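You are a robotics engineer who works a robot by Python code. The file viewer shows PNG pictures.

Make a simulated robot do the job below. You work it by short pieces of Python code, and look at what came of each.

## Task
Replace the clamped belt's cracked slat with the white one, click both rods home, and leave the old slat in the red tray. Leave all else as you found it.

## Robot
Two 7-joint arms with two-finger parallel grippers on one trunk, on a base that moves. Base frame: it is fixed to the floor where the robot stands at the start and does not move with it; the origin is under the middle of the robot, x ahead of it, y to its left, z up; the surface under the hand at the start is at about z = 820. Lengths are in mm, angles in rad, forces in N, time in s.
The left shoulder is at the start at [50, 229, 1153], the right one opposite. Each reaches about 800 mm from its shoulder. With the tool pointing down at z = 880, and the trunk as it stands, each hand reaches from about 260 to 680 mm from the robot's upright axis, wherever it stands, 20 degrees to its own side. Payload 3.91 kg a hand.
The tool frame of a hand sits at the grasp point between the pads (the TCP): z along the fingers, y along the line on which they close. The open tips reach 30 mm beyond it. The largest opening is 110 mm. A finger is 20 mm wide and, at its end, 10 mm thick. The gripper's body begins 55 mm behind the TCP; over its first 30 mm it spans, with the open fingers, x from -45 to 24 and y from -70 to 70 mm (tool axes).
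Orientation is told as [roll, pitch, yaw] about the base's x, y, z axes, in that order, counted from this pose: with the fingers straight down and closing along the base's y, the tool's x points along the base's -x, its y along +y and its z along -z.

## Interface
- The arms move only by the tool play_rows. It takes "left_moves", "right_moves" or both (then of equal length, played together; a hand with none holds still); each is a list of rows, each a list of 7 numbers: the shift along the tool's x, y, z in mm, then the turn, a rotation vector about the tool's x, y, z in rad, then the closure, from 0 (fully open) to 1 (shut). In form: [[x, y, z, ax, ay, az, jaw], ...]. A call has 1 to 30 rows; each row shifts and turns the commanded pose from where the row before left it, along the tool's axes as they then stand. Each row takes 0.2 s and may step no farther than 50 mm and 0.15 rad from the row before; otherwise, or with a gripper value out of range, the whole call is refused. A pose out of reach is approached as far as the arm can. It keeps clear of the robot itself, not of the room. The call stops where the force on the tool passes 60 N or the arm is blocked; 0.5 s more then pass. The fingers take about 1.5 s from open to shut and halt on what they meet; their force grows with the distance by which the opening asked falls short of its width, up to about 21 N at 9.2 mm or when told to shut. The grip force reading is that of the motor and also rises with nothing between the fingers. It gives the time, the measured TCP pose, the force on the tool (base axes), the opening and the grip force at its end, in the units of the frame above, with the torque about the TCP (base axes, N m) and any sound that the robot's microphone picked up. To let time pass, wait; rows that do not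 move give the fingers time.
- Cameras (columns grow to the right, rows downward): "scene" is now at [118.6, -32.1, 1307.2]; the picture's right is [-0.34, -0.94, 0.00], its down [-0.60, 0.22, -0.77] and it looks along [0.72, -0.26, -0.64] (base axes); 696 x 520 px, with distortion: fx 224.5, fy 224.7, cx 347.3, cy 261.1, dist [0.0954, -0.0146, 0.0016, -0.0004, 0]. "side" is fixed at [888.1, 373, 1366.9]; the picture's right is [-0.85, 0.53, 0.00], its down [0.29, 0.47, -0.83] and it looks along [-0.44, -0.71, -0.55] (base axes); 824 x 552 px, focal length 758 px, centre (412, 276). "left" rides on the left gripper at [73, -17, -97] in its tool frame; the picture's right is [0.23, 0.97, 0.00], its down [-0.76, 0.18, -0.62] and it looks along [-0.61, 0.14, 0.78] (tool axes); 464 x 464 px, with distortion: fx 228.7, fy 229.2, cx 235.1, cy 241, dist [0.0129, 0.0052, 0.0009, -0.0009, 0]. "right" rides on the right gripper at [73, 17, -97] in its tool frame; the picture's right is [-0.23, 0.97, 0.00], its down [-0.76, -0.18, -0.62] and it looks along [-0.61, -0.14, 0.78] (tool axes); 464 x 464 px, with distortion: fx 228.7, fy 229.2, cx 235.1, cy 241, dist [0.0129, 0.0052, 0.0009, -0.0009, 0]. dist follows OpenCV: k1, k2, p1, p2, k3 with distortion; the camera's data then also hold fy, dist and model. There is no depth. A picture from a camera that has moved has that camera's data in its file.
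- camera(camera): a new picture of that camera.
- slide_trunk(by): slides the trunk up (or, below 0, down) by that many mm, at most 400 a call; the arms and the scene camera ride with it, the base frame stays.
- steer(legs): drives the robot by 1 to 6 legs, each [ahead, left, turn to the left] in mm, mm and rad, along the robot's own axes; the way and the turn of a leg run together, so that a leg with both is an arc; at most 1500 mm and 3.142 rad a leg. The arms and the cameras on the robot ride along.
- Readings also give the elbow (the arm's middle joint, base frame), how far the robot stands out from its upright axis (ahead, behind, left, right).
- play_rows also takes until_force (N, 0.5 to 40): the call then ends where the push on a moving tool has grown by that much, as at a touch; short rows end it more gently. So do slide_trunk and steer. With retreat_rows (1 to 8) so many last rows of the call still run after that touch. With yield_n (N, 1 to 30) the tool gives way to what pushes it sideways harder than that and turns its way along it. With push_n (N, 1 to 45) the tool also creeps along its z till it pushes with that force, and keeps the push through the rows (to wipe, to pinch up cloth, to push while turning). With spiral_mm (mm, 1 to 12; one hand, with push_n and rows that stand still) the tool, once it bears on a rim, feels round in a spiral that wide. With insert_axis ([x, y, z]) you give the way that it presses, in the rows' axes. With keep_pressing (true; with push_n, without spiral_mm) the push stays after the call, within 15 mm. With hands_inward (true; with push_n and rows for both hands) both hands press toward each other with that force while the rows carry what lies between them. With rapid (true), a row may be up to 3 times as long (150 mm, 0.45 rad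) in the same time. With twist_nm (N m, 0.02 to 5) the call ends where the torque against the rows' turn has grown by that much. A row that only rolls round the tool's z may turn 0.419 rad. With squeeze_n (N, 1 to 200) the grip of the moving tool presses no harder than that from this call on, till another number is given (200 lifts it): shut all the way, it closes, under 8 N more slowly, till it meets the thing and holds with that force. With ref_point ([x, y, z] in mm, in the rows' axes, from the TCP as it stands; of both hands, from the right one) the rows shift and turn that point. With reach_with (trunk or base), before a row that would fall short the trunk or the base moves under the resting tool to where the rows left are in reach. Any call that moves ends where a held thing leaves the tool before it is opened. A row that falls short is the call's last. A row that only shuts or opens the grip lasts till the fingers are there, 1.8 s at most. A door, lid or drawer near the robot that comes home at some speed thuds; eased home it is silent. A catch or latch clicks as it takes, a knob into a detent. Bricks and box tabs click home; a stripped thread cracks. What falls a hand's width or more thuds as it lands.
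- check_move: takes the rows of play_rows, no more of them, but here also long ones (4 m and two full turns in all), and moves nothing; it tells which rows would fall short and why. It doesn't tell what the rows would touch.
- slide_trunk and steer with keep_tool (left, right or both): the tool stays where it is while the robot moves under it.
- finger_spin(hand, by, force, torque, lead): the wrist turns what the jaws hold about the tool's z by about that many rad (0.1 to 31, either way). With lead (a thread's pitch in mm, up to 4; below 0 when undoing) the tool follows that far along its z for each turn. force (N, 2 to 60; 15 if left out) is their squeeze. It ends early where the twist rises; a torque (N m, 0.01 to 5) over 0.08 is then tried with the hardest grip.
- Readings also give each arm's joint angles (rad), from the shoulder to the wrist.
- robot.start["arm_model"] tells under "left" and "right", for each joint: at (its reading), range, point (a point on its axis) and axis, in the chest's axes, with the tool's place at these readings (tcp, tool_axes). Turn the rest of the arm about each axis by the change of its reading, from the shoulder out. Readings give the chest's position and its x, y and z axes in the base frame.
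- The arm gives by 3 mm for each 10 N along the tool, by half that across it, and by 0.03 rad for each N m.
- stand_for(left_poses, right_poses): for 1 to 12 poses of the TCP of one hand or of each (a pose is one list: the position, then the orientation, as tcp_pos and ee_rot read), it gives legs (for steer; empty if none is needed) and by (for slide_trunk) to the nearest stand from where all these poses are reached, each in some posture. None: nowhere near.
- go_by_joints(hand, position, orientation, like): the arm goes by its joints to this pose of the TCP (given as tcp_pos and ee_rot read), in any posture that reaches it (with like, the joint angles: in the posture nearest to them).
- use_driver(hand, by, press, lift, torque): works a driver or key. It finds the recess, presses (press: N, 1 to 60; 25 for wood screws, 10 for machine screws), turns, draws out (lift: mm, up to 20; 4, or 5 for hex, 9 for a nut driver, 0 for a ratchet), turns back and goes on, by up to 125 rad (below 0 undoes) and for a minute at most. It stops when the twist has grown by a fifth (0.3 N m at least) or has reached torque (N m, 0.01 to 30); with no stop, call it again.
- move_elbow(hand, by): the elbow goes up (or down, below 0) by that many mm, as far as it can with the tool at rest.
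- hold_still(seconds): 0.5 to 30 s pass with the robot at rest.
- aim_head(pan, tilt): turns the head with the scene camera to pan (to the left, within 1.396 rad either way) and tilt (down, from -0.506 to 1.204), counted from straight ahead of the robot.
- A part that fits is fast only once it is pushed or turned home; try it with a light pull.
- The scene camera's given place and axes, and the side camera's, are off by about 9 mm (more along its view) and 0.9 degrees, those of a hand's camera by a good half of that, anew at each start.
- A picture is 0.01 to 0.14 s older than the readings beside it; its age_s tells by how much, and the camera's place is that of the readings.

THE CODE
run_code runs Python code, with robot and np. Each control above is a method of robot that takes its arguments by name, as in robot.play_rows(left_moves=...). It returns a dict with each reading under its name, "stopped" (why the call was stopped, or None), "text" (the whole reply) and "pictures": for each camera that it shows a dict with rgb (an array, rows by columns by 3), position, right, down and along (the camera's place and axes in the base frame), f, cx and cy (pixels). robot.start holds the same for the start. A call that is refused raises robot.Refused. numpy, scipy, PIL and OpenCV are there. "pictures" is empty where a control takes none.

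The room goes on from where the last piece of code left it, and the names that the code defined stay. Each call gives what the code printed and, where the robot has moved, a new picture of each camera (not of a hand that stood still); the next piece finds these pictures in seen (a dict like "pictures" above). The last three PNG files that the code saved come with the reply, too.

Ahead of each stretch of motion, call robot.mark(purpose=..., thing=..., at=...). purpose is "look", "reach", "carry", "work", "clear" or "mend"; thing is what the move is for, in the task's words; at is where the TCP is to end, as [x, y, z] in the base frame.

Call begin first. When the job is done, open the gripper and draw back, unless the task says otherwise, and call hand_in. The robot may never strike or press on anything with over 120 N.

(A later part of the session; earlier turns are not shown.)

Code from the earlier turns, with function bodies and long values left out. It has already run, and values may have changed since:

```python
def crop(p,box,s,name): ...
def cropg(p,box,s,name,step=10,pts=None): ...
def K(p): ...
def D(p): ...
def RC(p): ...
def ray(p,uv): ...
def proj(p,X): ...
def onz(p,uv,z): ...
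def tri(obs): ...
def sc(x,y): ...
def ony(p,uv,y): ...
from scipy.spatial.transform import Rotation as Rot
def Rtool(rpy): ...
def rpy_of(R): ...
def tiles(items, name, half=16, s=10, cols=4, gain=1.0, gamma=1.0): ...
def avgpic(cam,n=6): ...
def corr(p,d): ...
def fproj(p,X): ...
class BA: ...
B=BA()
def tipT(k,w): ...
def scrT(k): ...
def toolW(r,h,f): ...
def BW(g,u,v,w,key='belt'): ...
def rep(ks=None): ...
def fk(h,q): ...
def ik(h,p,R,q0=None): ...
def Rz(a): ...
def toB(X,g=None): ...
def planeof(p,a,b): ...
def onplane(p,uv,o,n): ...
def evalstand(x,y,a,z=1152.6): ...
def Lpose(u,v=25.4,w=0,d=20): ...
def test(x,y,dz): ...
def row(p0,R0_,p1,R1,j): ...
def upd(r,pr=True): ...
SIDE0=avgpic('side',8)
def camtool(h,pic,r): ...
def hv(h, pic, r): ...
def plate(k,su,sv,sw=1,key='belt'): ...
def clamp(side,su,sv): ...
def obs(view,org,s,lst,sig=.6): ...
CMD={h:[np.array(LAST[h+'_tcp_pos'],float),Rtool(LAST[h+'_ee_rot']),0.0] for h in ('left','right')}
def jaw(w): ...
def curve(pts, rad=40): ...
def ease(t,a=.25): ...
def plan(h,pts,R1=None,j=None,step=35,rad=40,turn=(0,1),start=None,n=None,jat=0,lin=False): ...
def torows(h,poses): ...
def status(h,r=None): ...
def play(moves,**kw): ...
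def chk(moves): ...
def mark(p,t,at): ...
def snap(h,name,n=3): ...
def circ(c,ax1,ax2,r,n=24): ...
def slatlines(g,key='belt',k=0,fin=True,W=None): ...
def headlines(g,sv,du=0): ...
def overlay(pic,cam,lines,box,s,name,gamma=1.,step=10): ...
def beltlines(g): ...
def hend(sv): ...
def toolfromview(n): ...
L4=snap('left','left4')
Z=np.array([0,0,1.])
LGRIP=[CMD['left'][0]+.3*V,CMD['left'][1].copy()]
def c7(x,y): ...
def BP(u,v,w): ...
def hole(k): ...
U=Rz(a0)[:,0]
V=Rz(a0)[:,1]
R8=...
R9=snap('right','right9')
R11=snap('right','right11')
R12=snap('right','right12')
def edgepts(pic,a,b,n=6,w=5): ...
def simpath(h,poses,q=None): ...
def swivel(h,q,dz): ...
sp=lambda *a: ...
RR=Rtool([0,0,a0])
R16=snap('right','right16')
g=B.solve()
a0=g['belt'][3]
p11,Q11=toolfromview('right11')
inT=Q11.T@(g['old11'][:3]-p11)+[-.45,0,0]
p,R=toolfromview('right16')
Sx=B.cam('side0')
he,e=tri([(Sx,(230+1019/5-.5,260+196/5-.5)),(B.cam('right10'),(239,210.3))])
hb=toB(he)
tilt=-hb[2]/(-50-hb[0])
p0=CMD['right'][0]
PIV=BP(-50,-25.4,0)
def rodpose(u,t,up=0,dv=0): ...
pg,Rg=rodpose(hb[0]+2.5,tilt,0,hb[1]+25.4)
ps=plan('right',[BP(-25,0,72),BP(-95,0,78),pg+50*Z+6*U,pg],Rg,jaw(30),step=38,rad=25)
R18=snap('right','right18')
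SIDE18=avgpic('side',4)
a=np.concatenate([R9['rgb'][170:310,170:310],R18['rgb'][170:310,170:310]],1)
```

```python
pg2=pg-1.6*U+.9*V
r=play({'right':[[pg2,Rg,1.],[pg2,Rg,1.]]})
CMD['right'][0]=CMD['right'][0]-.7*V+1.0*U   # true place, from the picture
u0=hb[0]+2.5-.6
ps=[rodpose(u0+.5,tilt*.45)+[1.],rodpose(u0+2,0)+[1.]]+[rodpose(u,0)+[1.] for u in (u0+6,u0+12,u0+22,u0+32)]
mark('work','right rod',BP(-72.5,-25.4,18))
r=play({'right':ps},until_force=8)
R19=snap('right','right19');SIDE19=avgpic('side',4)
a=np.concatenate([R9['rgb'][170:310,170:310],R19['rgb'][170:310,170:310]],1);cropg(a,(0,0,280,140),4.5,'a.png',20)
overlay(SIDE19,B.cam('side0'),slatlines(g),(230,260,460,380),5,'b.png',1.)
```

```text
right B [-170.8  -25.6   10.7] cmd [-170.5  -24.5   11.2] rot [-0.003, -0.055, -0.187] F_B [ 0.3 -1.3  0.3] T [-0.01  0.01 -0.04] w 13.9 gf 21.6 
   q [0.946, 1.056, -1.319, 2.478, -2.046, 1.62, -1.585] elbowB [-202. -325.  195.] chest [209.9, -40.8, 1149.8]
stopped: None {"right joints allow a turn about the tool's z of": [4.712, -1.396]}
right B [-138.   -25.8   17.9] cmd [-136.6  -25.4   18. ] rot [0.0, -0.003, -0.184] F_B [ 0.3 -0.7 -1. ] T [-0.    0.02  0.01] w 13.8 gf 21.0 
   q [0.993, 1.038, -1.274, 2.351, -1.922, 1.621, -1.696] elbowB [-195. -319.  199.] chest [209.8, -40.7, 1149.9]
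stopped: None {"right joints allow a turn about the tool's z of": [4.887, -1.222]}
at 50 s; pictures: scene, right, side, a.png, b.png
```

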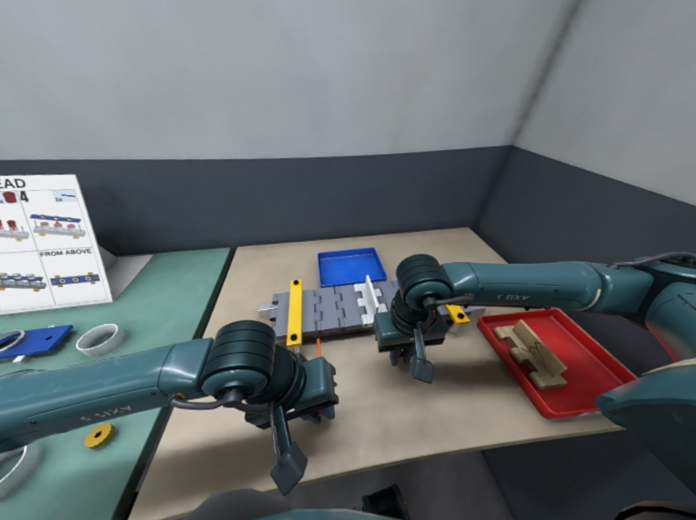

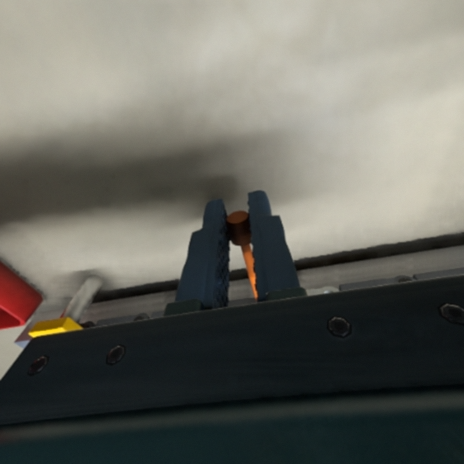

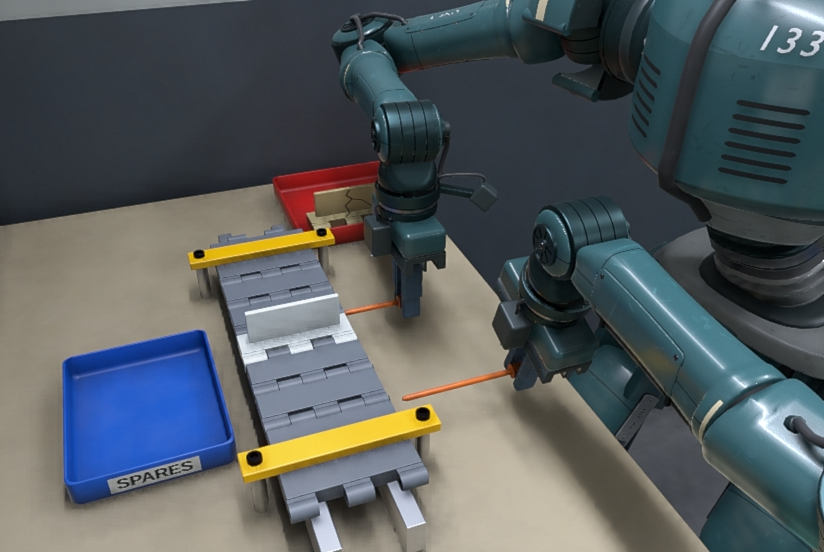

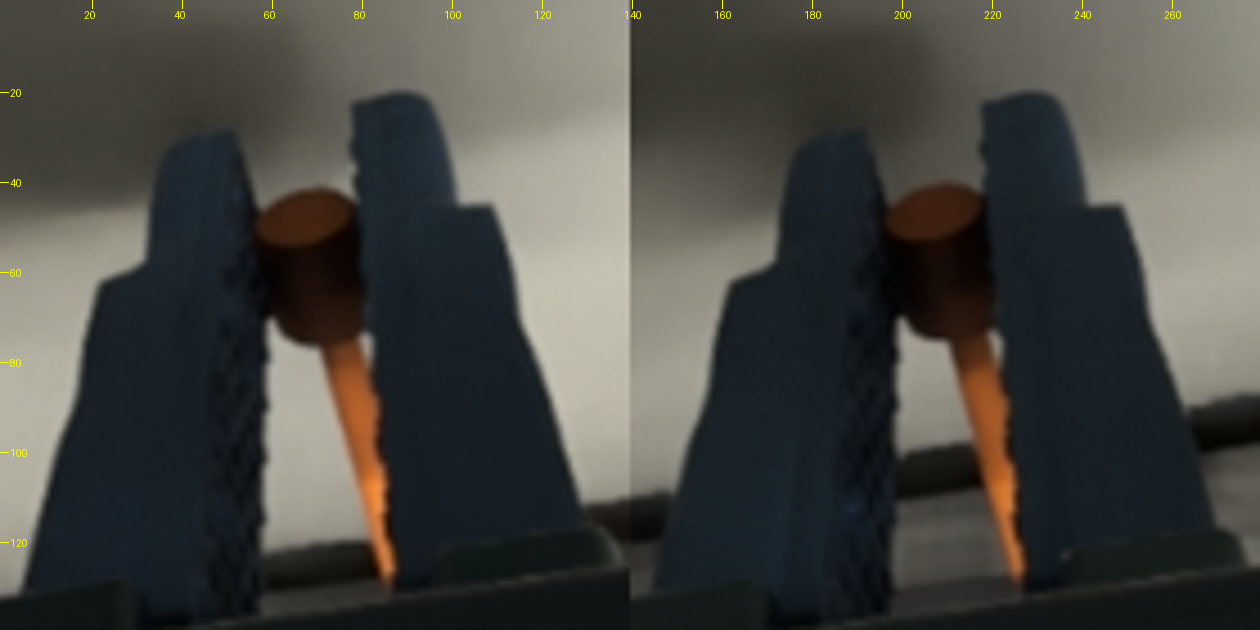

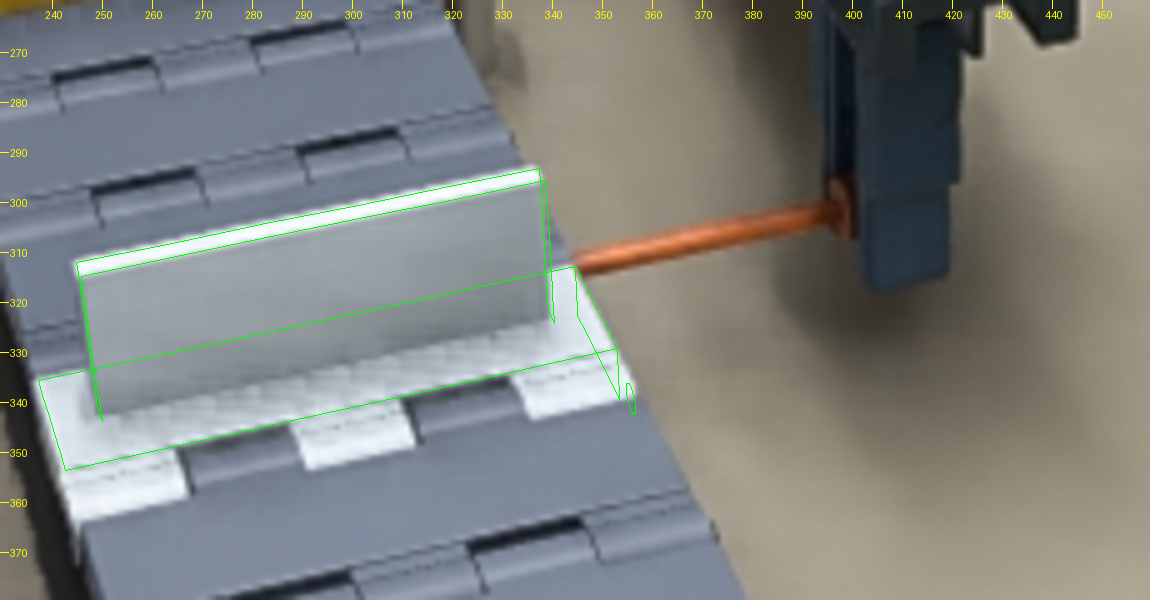

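```python
ps=[rodpose(u,0)+[1.] for u in (-122,-107,-92,-82,-78,-75,-73,-71,-69.5,-68)]
r=play({'right':ps},until_force=22)
R20=snap('right','right20')
a=np.concatenate([R8['rgb'][170:310,170:360],R20['rgb'][170:310,170:360]],1);cropg((255*(a/255)**.7).astype(np.uint8),(0,0,380,140),3.7,'a.png',20)
```

```text
right B [-72.2 -24.9  17.9] cmd [-68.  -25.4  18. ] rot [-0.001, 0.001, -0.184] F_B [-7.   1.6  0.4] T [ 0.03 -0.01 -0.02] w 13.8 gf 21.1 
   q [1.045, 0.977, -1.246, 2.115, -1.876, 1.616, -1.873] elbowB [-180. -306.  199.] chest [208.5, -41.2, 1150.1]
stopped: None {"right joints allow a turn about the tool's z of": [5.061, -1.047], 'heard': 'snap'}
at 53 s; pictures: scene, right, side, a.png
```

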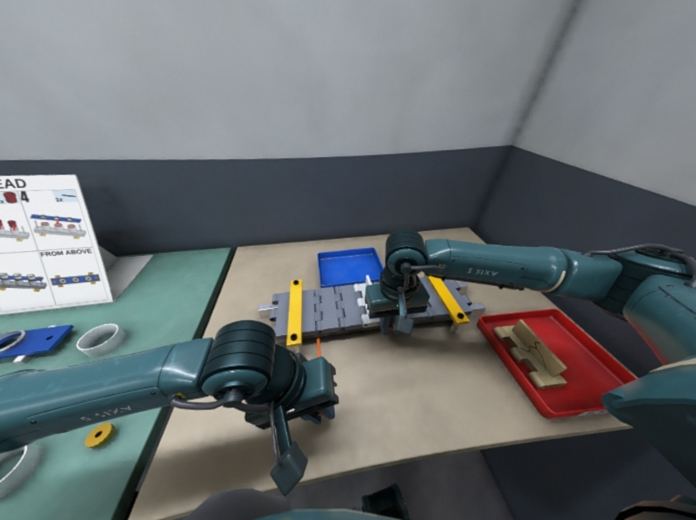

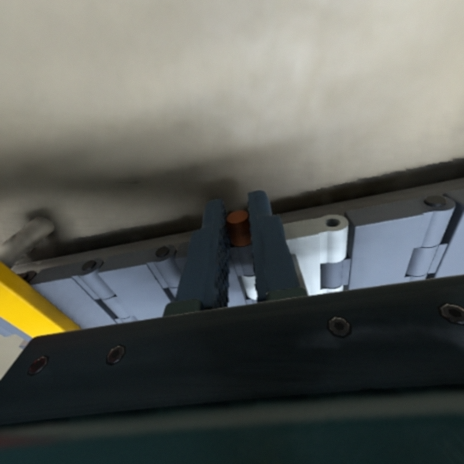

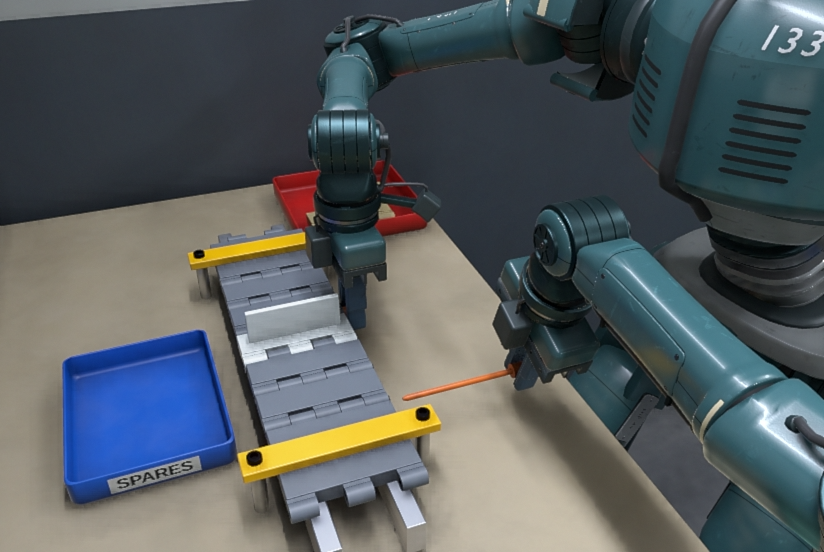

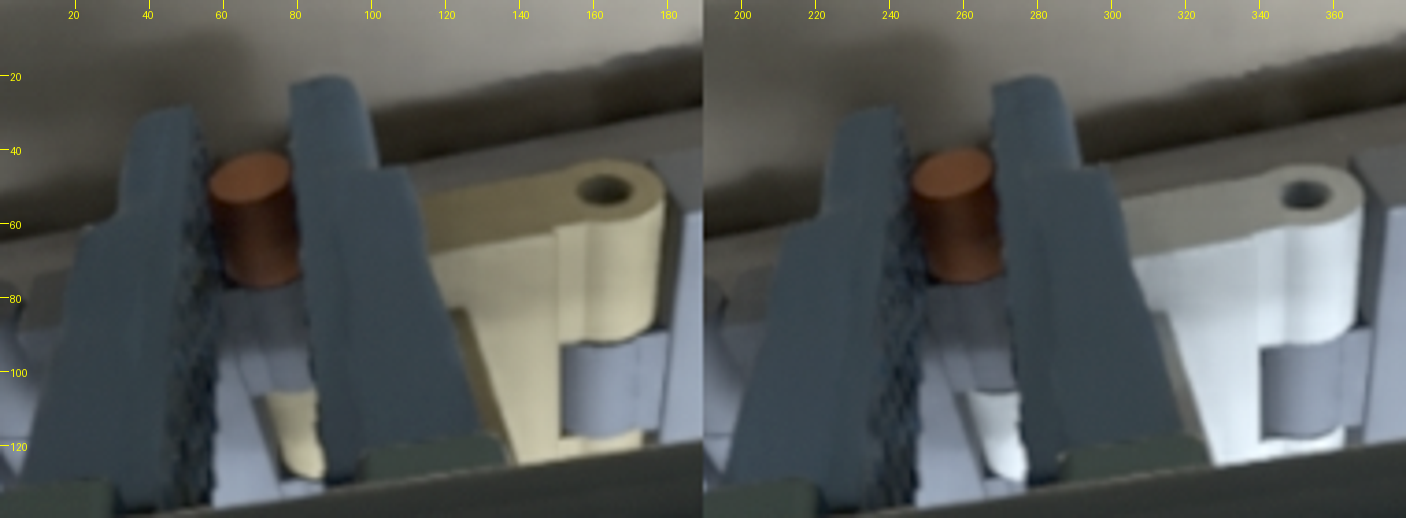

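```python
mark('work','right rod',rodpose(-73.5,0)[0])
r=play({'right':[rodpose(u,0)+[1.] for u in (-71.5,-73.5,-73.5,-73.5)]})
R21=snap('right','right21')
a=np.concatenate([R20['rgb'][170:310,170:360],R21['rgb'][170:310,170:360]],1);cropg((255*(a/255)**.7).astype(np.uint8),(0,0,380,140),3.7,'a.png',20)
```

```text
right B [-72.3 -24.9  17.9] cmd [-73.5 -25.4  18. ] rot [0.0, -0.006, -0.185] F_B [ 3.8  2.  -0.5] T [0.08 0.04 0.01] w 13.8 gf 21.2 
   q [1.042, 0.981, -1.246, 2.126, -1.883, 1.614, -1.868] elbowB [-179. -307.  202.] chest [210.5, -40.3, 1150.5]
stopped: None {'left_mean force': [0.24, 0.1, -0.07], 'right_mean force': [4.76, 0.72, -0.73], "right joints allow a turn about the tool's z of": [5.061, -1.047]}
at 54 s; pictures: scene, side, a.png
```

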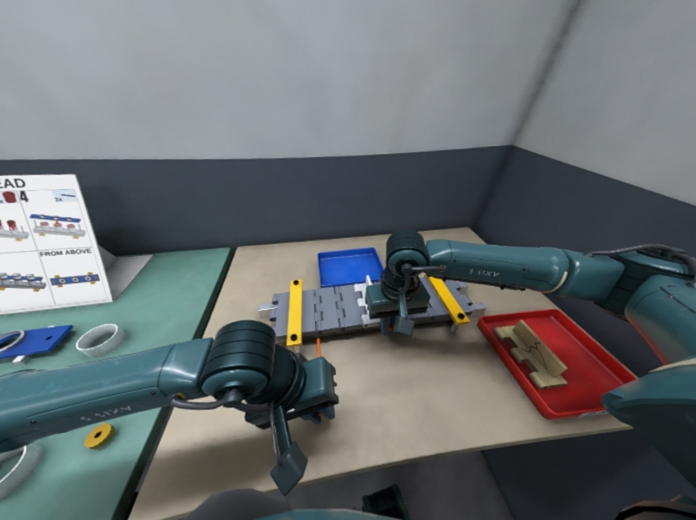

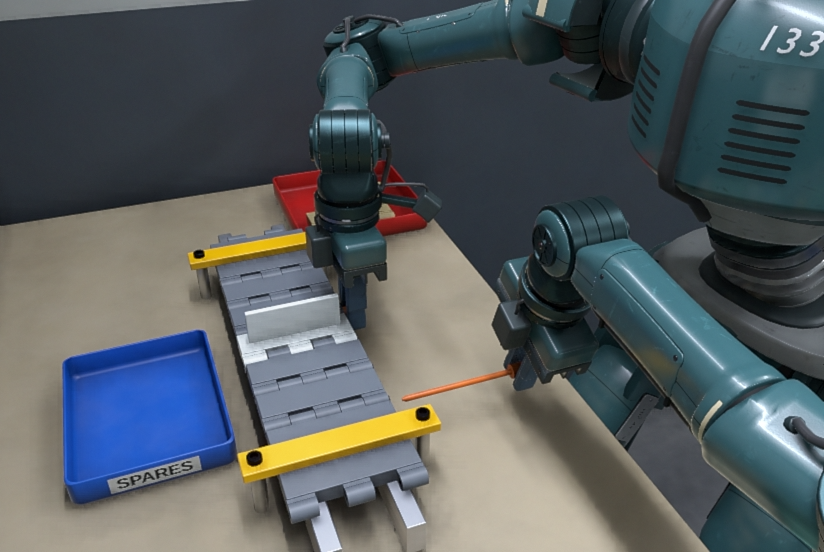

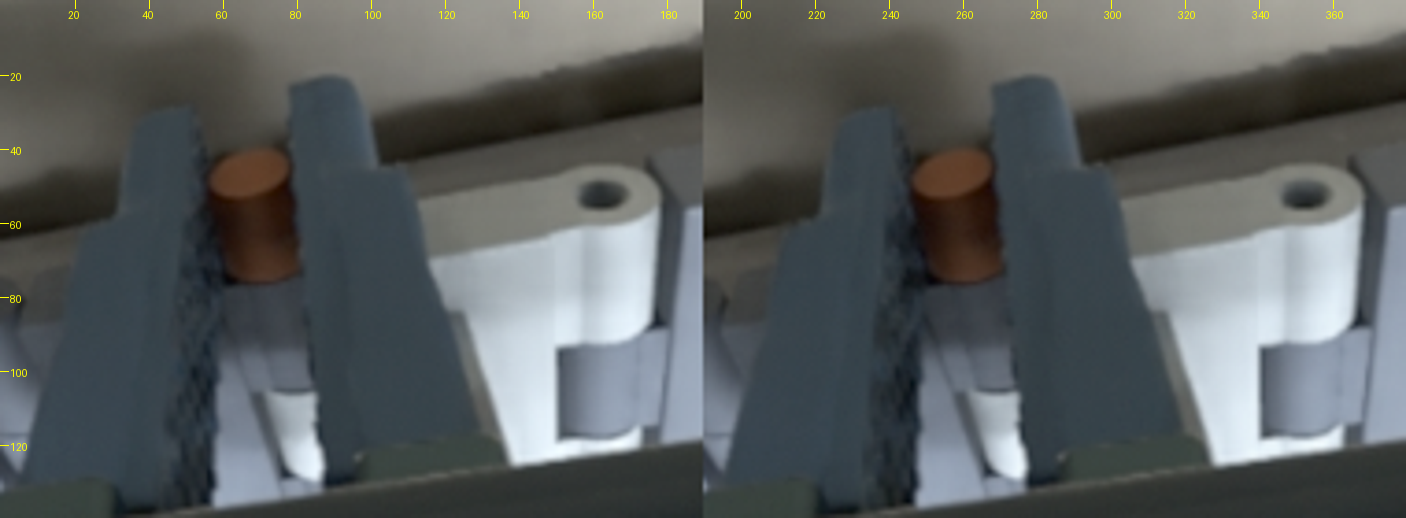

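```python
tgt=BP(-72,-125,108)
mark('clear','right rod',tgt)
p0=rodpose(-71.8,0)[0]
r=play({'right':[[p0,RR,1.],[p0,RR,jaw(34)]]})
pr_=plan('right',[p0+60*Z-3*U,tgt],RR,jaw(34),n=8,rad=25)
lt=LGRIP[0]-127*U
pl_=[list(CMD['left'])]*2+plan('left',[lt],n=6)
chk({'left':pl_,'right':pr_})
mark('carry','left rod',lt)
r=play({'left':pl_,'right':pr_})
R22=snap('right','right22');SIDE22=avgpic('side',4);L22=snap('left','left22')
axis=[[BP(-200,25.4,0),BP(-60,25.4,0)]]
overlay(R22,B.cam('right22'),beltlines(g)[:-4]+axis,(280,30,464,220),6,'a.png',.9)
overlay(SIDE22,B.cam('side0'),axis,(300,260,520,380),5,'b.png',.8)
```

```text
right B [-73.3 -24.8  17.6] cmd [-71.8 -25.4  18. ] rot [0.002, 0.004, -0.185] F_B [-0.1  0.2  0.5] T [-0.01  0.02 -0.01] w 33.6 gf 0.1 
   q [1.042, 0.983, -1.244, 2.119, -1.873, 1.613, -1.874] elbowB [-179. -307.  202.] chest [209.3, -41.9, 1150.4]
stopped: None {"right joints allow a turn about the tool's z of": [5.061, -1.047]}
every row is in reach
left B [-199.7   32.1   17.2] cmd [-199.3   31.8   17.1] rot [-0.348, 0.002, -0.183] F_B [-0.9  0.4 -0.5] T [0.02 0.   0.01] w 13.8 gf 20.6 
   q [1.164, 0.024, -1.569, 1.895, -1.991, 1.344, -1.477] elbowB [-190.  397.  166.] chest [209.4, -41.9, 1150.4]
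right B [ -73.6 -124.5  108. ] cmd [ -72. -125.  108.] rot [0.002, 0.004, -0.185] F_B [ 0.6 -0.5 -0.1] T [0.02 0.04 0.  ] w 33.6 gf 0.0 
   q [1.141, 1.319, -1.065, 2.182, -1.602, 1.703, -2.121] elbowB [-246. -369.  259.] chest [209.4, -41.9, 1150.4]
stopped: None {"left joints allow a turn about the tool's z of": [1.571, -3.665], "right joints allow a turn about the tool's z of": [5.061, -0.873]}
at 57 s; pictures: scene, right, left, side, a.png, b.png
```

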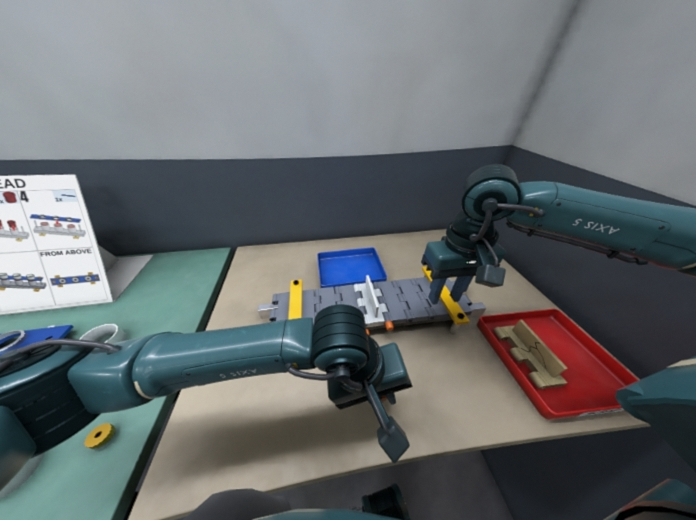

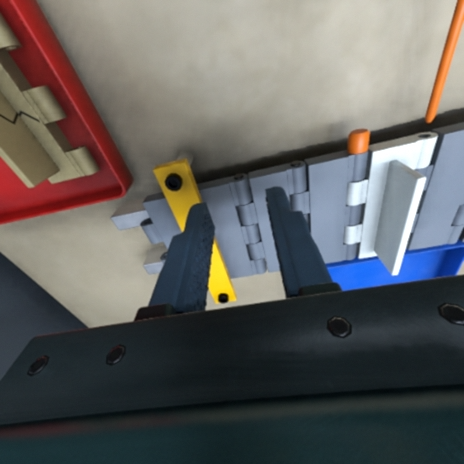

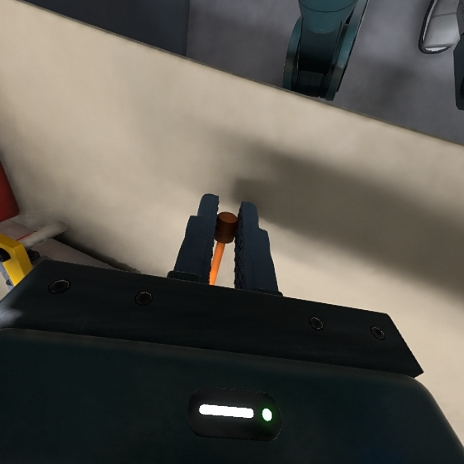

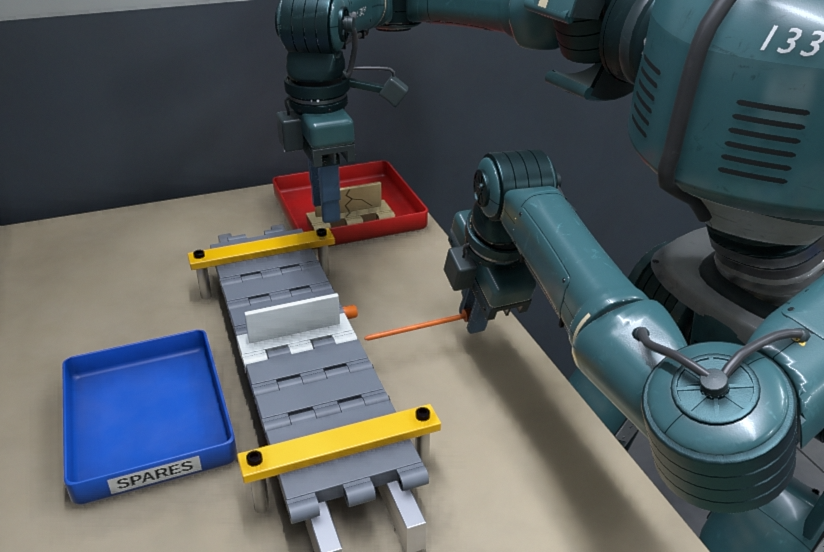

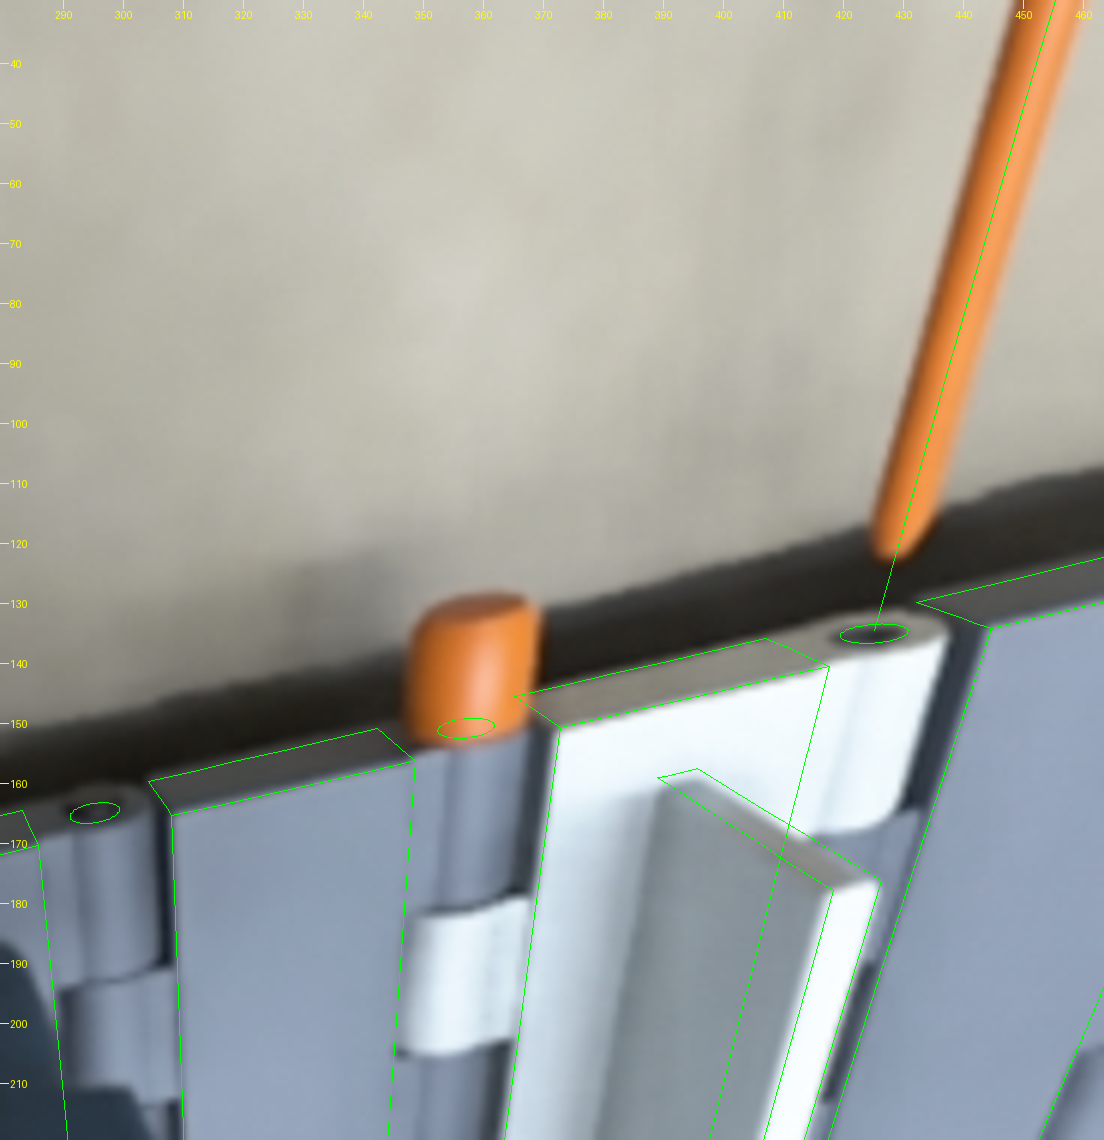

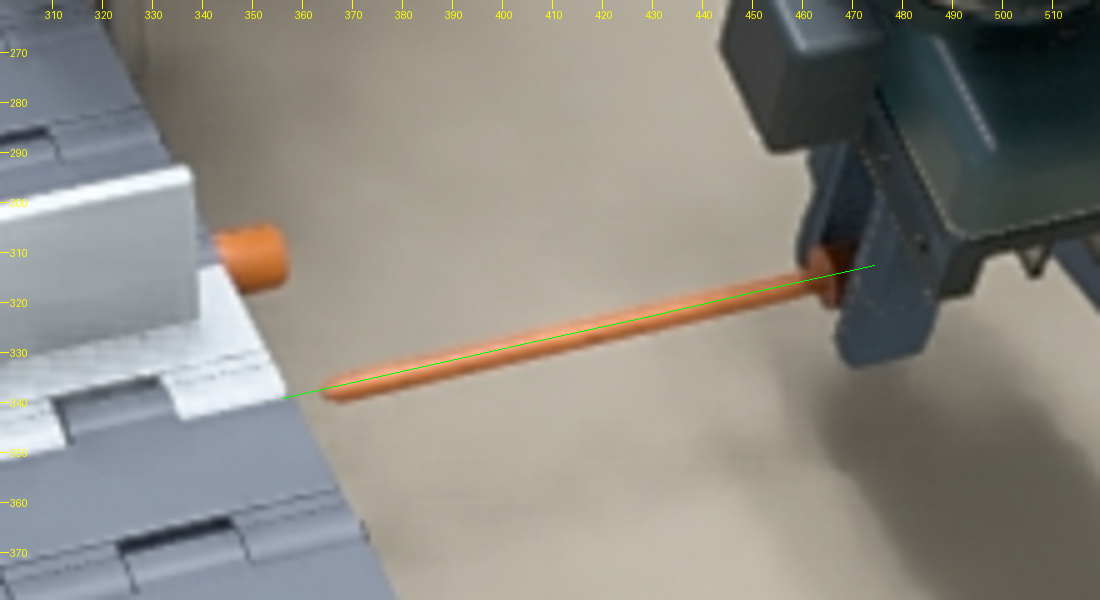

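```python
def LR(d,up=0.): return [LGRIP[0]+d*U+up*Z,LGRIP[1],1.]
ps=[LR(d,.4) for d in (-122,-117,-112,-100,-88)]+[LR(d,.2) for d in (-70,-50,-30,-12)]
ps2=[LR(d) for d in (-8,-5,-2,0,2,3.5,4.5)]
chk({'left':ps+ps2})
mark('work','left rod',LGRIP[0])
r=play({'left':ps},until_force=8)
if not r['stopped']: r=play({'left':ps2},until_force=22)
L23=snap('left','left23');R23=avgpic('right',3)
a=np.concatenate([L4['rgb'][170:310,130:320],L23['rgb'][170:310,130:320]],1);cropg((255*(a/255)**.7).astype(np.uint8),(0,0,380,140),3.7,'a.png',20)
overlay(R23,B.cam('right22'),[],(280,30,464,290),4,'b.png',.8)
```

```text
every row is in reach
left B [-84.1  31.4  16.7] cmd [-84.3  31.9  17.3] rot [-0.348, 0.002, -0.183] F_B [ 0.2 -0.6  0.5] T [0.   0.   0.03] w 13.8 gf 21.1 
   q [1.223, -0.03, -1.491, 1.482, -1.829, 1.292, -1.848] elbowB [-181.  381.  186.] chest [209.4, -41.9, 1150.3]
stopped: None {"left joints allow a turn about the tool's z of": [1.047, -5.236]}
left B [-73.1  31.8  16.8] cmd [-67.8  31.9  17.1] rot [-0.348, 0.008, -0.189] F_B [-8.9  2.7  0.3] T [0.   0.04 0.02] w 13.8 gf 21.0 
   q [1.229, -0.047, -1.482, 1.421, -1.806, 1.292, -1.899] elbowB [-182.  376.  191.] chest [208.9, -39.8, 1151.9]
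stopped: None {"left joints allow a turn about the tool's z of": [1.047, -5.236], 'heard': 'snap'}
at 64 s; pictures: scene, left, side, a.png, b.png
```

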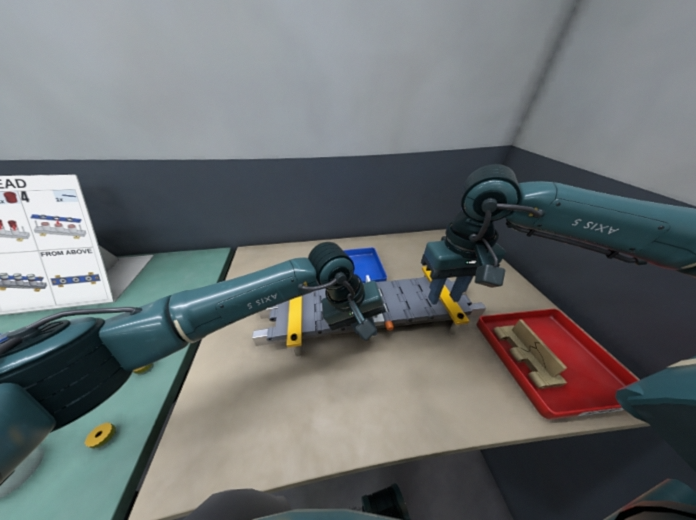

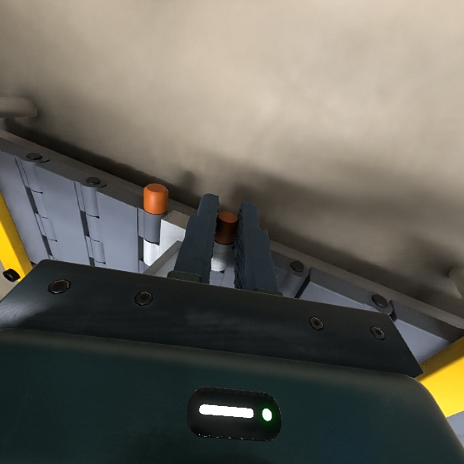

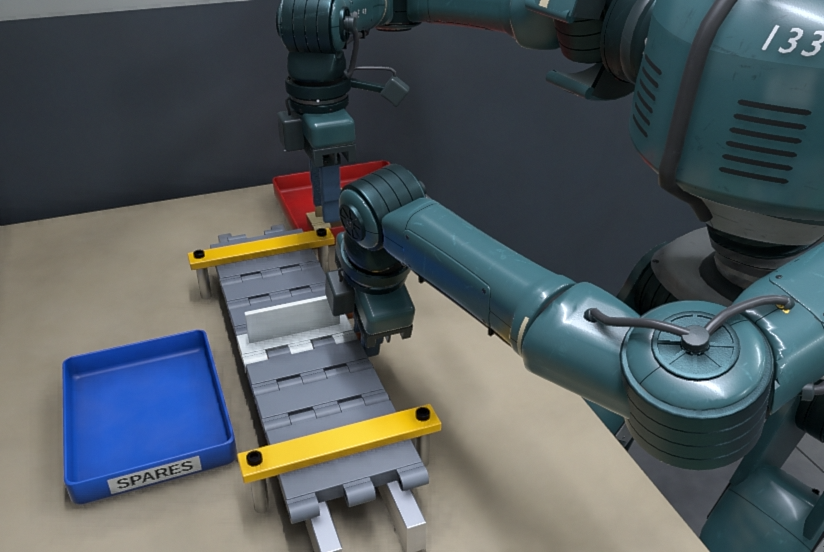

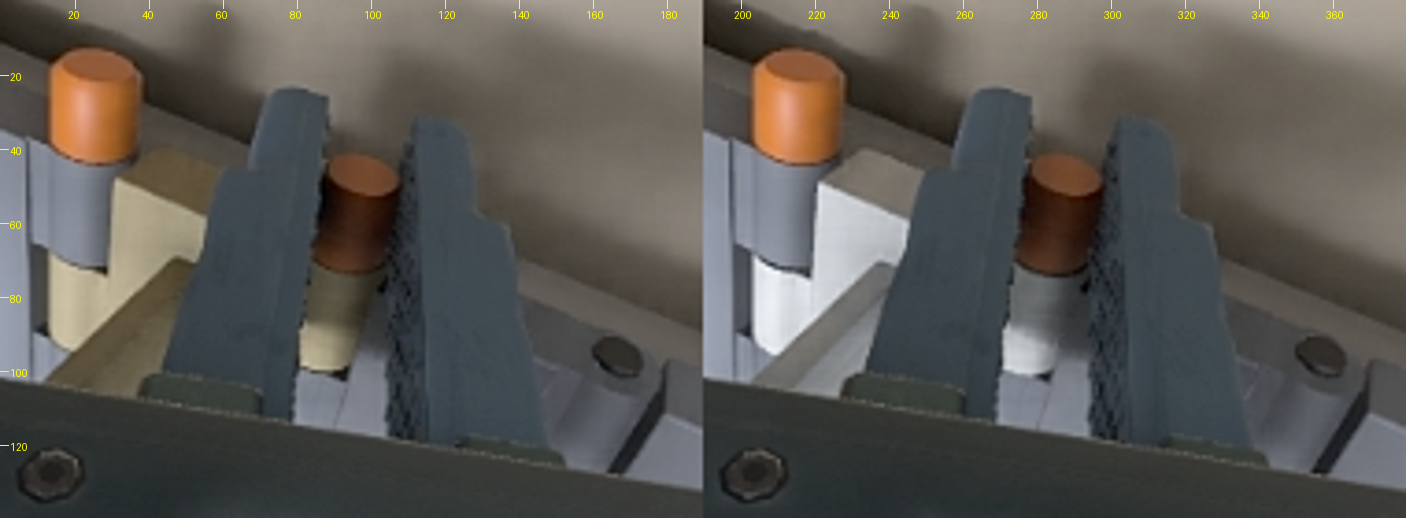

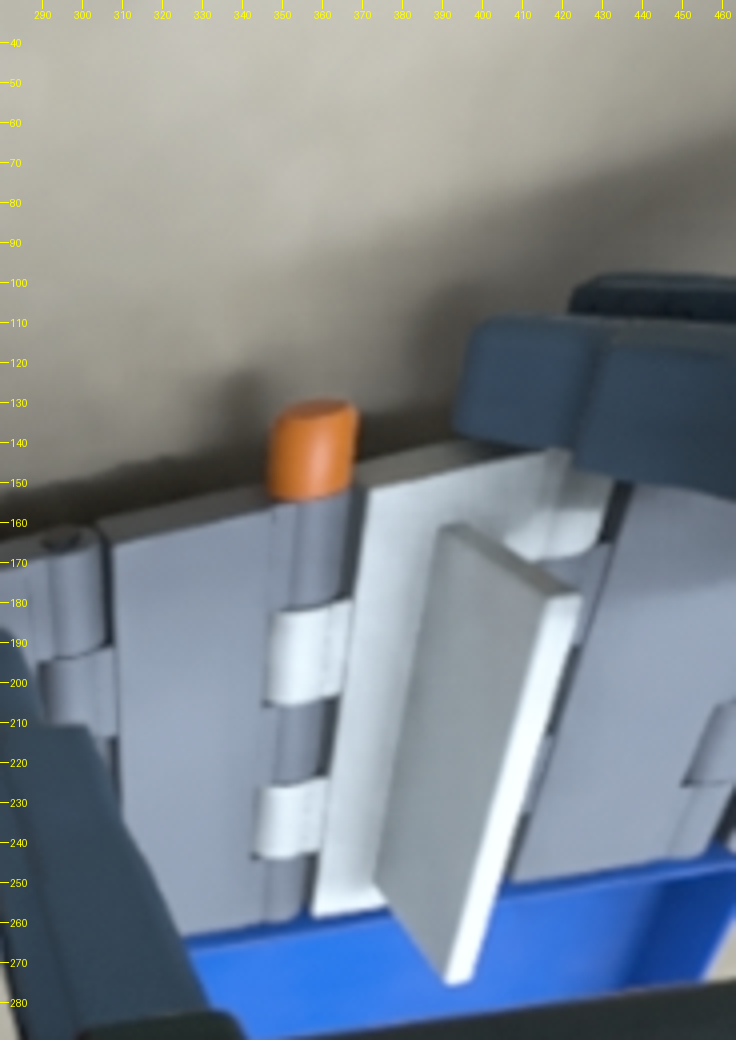

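```python
mark('work','left rod',LR(-1.2)[0])
r=play({'left':[LR(d) for d in (1,-1.2,-1.2,-1.2)]})
L24=snap('left','left24')
a=np.concatenate([L4['rgb'][170:310,130:320],L24['rgb'][170:310,130:320]],1);cropg((255*(a/255)**.7).astype(np.uint8),(0,0,380,140),3.7,'a.png',20)
```

```text
left B [-73.2  31.8  16.8] cmd [-73.5  31.9  17.1] rot [-0.349, 0.002, -0.187] F_B [ 1.4 -2.9  0.6] T [ 0.02  0.05 -0.02] w 13.8 gf 20.7 
   q [1.229, -0.042, -1.484, 1.435, -1.815, 1.286, -1.888] elbowB [-181.  380.  190.] chest [210.3, -41.3, 1149.6]
stopped: None {'left_mean force': [1.25, -3.65, -0.25], 'right_mean force': [0.02, 0.27, 0.25], "left joints allow a turn about the tool's z of": [1.047, -5.236]}
at 65 s; pictures: scene, side, a.png
```

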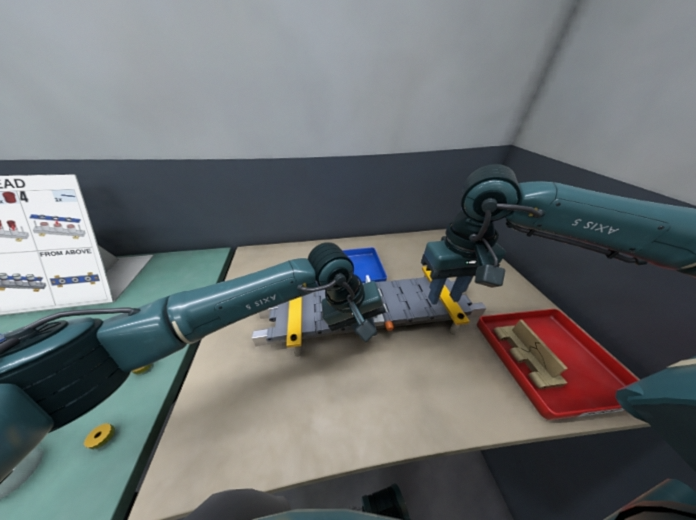

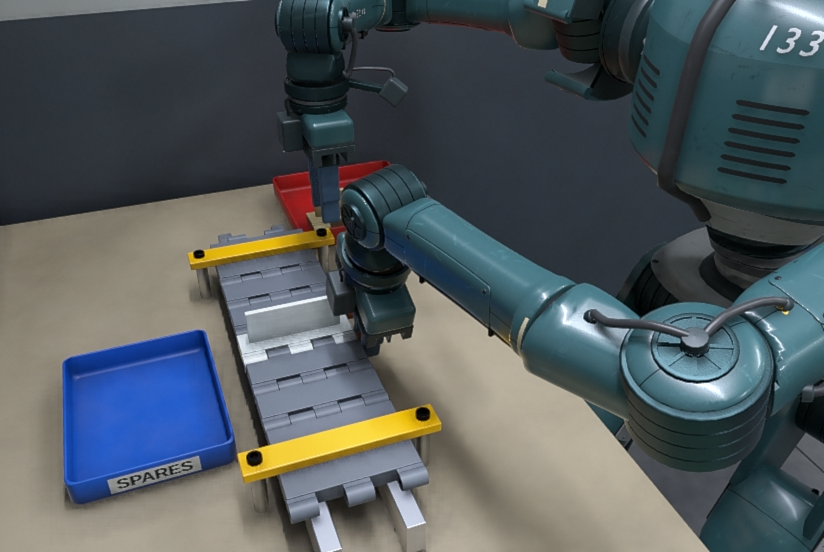

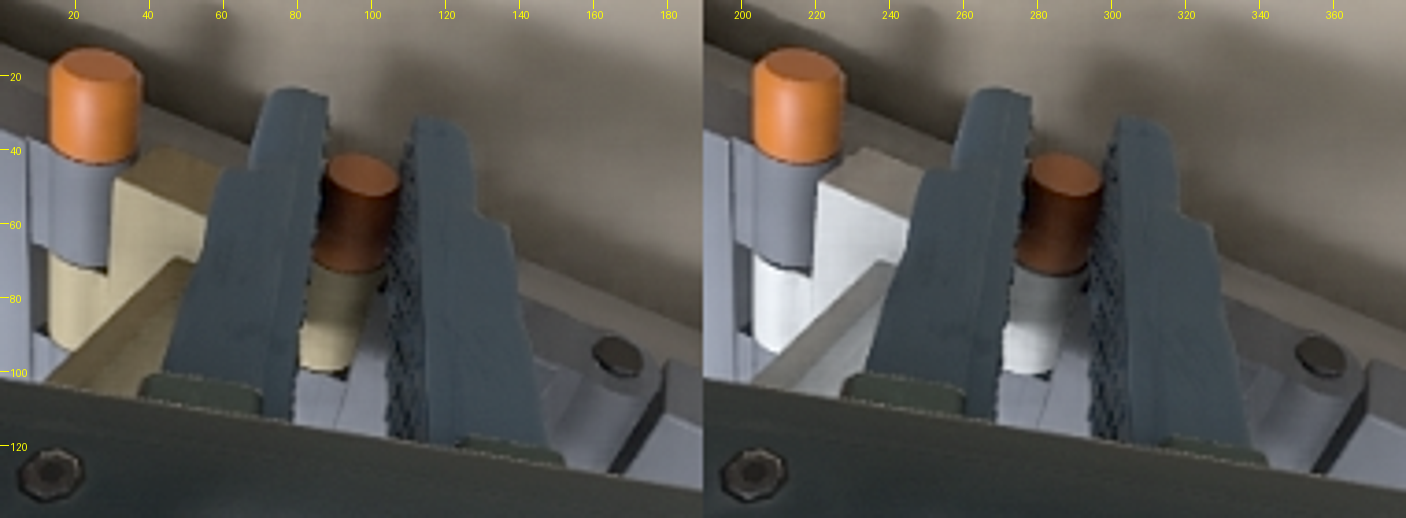

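```python
r=play({'left':[LR(d) for d in (-2.4,-2.4,-2.4)]})
print(np.array(r['left_mean force'])@Rz(a0))
L25=snap('left','left25')
a=np.concatenate([L4['rgb'][170:310,130:320],L25['rgb'][170:310,130:320]],1);cropg((255*(a/255)**.7).astype(np.uint8),(0,0,380,140),3.7,'a.png',20)
```

```text
left B [-73.3  31.8  16.8] cmd [-74.7  31.9  17.1] rot [-0.349, 0.001, -0.186] F_B [ 3.3 -2.1  0.9] T [ 0.01  0.01 -0.03] w 13.8 gf 21.4 
   q [1.229, -0.042, -1.485, 1.436, -1.819, 1.286, -1.885] elbowB [-181.  380.  190.] chest [210.4, -41.2, 1149.5]
stopped: None {'left_mean force': [3.27, -3.52, 0.13], 'right_mean force': [-0.48, 0.19, 0.33], "left joints allow a turn about the tool's z of": [1.047, -5.236]}
[ 3.865 -2.853  0.13 ]
at 65 s; pictures: scene, side, a.png
```

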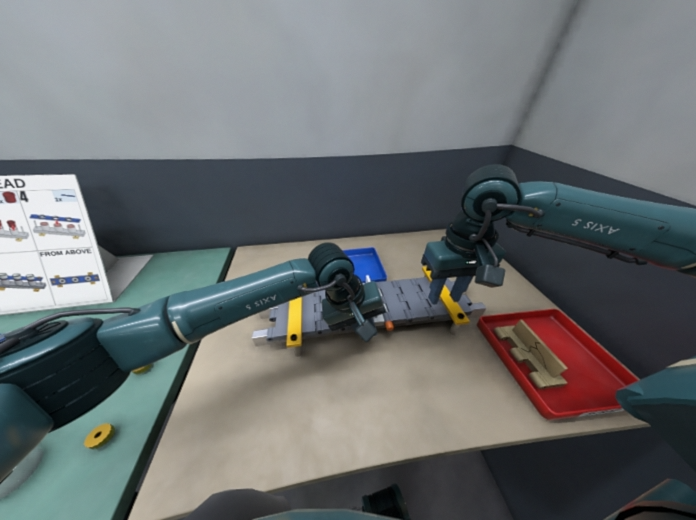

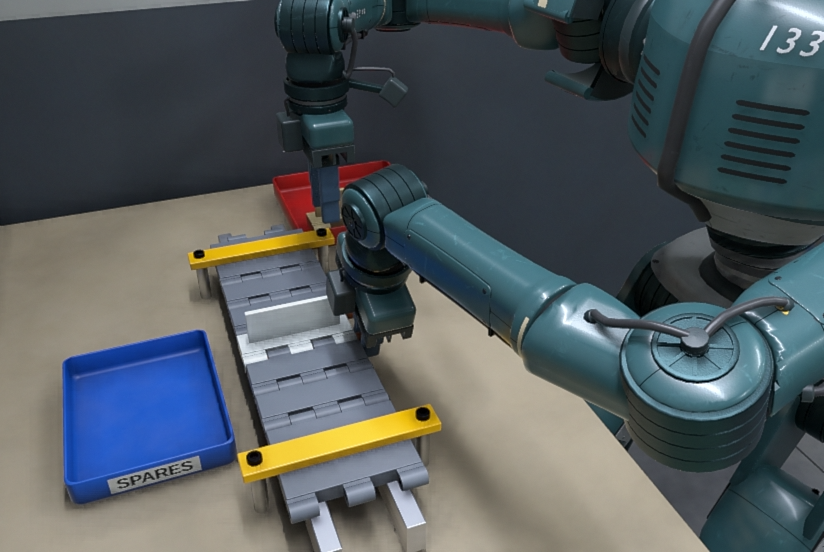

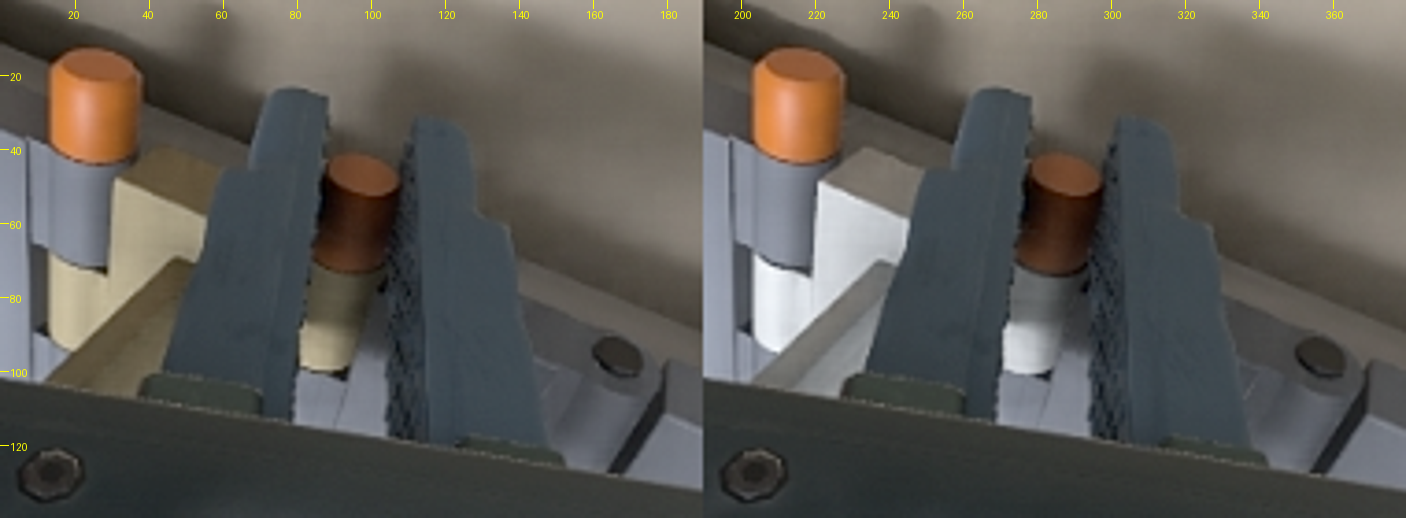

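```python
p0=LR(-.6)[0]-.5*V;up=-LGRIP[1][:,2]
tgt=p0+120*up-50*U+50*V
mark('clear','left rod',tgt)
ps=[[p0,LGRIP[1],1.],[p0,LGRIP[1],jaw(36)]]
ps+=plan('left',[p0+60*up-4*U,tgt],None,0.,step=35,start=ps[-1],jat=.4)
pr_=[list(CMD['right'][:2])+[CMD['right'][2] if i<3 else 0.] for i in range(len(ps))]
r=play({'left':ps,'right':pr_})
SF=avgpic('side',6)
a=np.concatenate([SIDE0['rgb'][280:375,225:395],SF['rgb'][280:375,225:395]],0);cropg(a,(0,0,170,190),6,'a.png',20)
def orange(p,box):
    a=p['rgb'][box[1]:box[3],box[0]:box[2]].astype(float);m=(a[...,0]-a[...,2]>70)&(a[...,0]-a[...,1]>50);y,x=np.nonzero(m);return x.mean()+box[0],y.mean()+box[1],x.max()+box[0],m.sum()
for b in [(340,300,375,322),(350,326,390,348)]: print(orange(SIDE0,b),orange(SF,b))
```

```text
left B [-122.5  122.1  129.2] cmd [-122.9  122.5  129.8] rot [-0.353, -0.002, -0.182] F_B [-0.2  0.4  0.5] T [ 0.01  0.01 -0.01] w 109.9 gf 0.1 
   q [1.36, 0.258, -1.299, 1.894, -1.646, 1.491, -1.728] elbowB [-189.  471.  233.] chest [210.1, -40.9, 1150.0]
right B [ -71.7 -125.   108.4] cmd [ -72. -125.  108.] rot [0.002, 0.004, -0.185] F_B [ 0.9  0.2 -0.9] T [ 0.02 -0.02 -0.04] w 109.6 gf 0.0 
   q [1.141, 1.318, -1.066, 2.182, -1.604, 1.702, -2.122] elbowB [-246. -369.  257.] chest [210.1, -40.9, 1150.0]
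stopped: None {"left joints allow a turn about the tool's z of": [1.222, -4.887], "right joints allow a turn about the tool's z of": [5.061, -0.873]}
(np.float64(350.4347826086956), np.float64(310.4927536231884), np.int64(357), np.int64(138)) (np.float64(350.390977443609), np.float64(310.3984962406015), np.int64(356), np.int64(133))
(np.float64(364.05696202531647), np.float64(336.3987341772152), np.int64(371), np.int64(158)) (np.float64(363.9655172413793), np.float64(336.1034482758621), np.int64(371), np.int64(145))
at 68 s; pictures: scene, right, left, side, a.png
```

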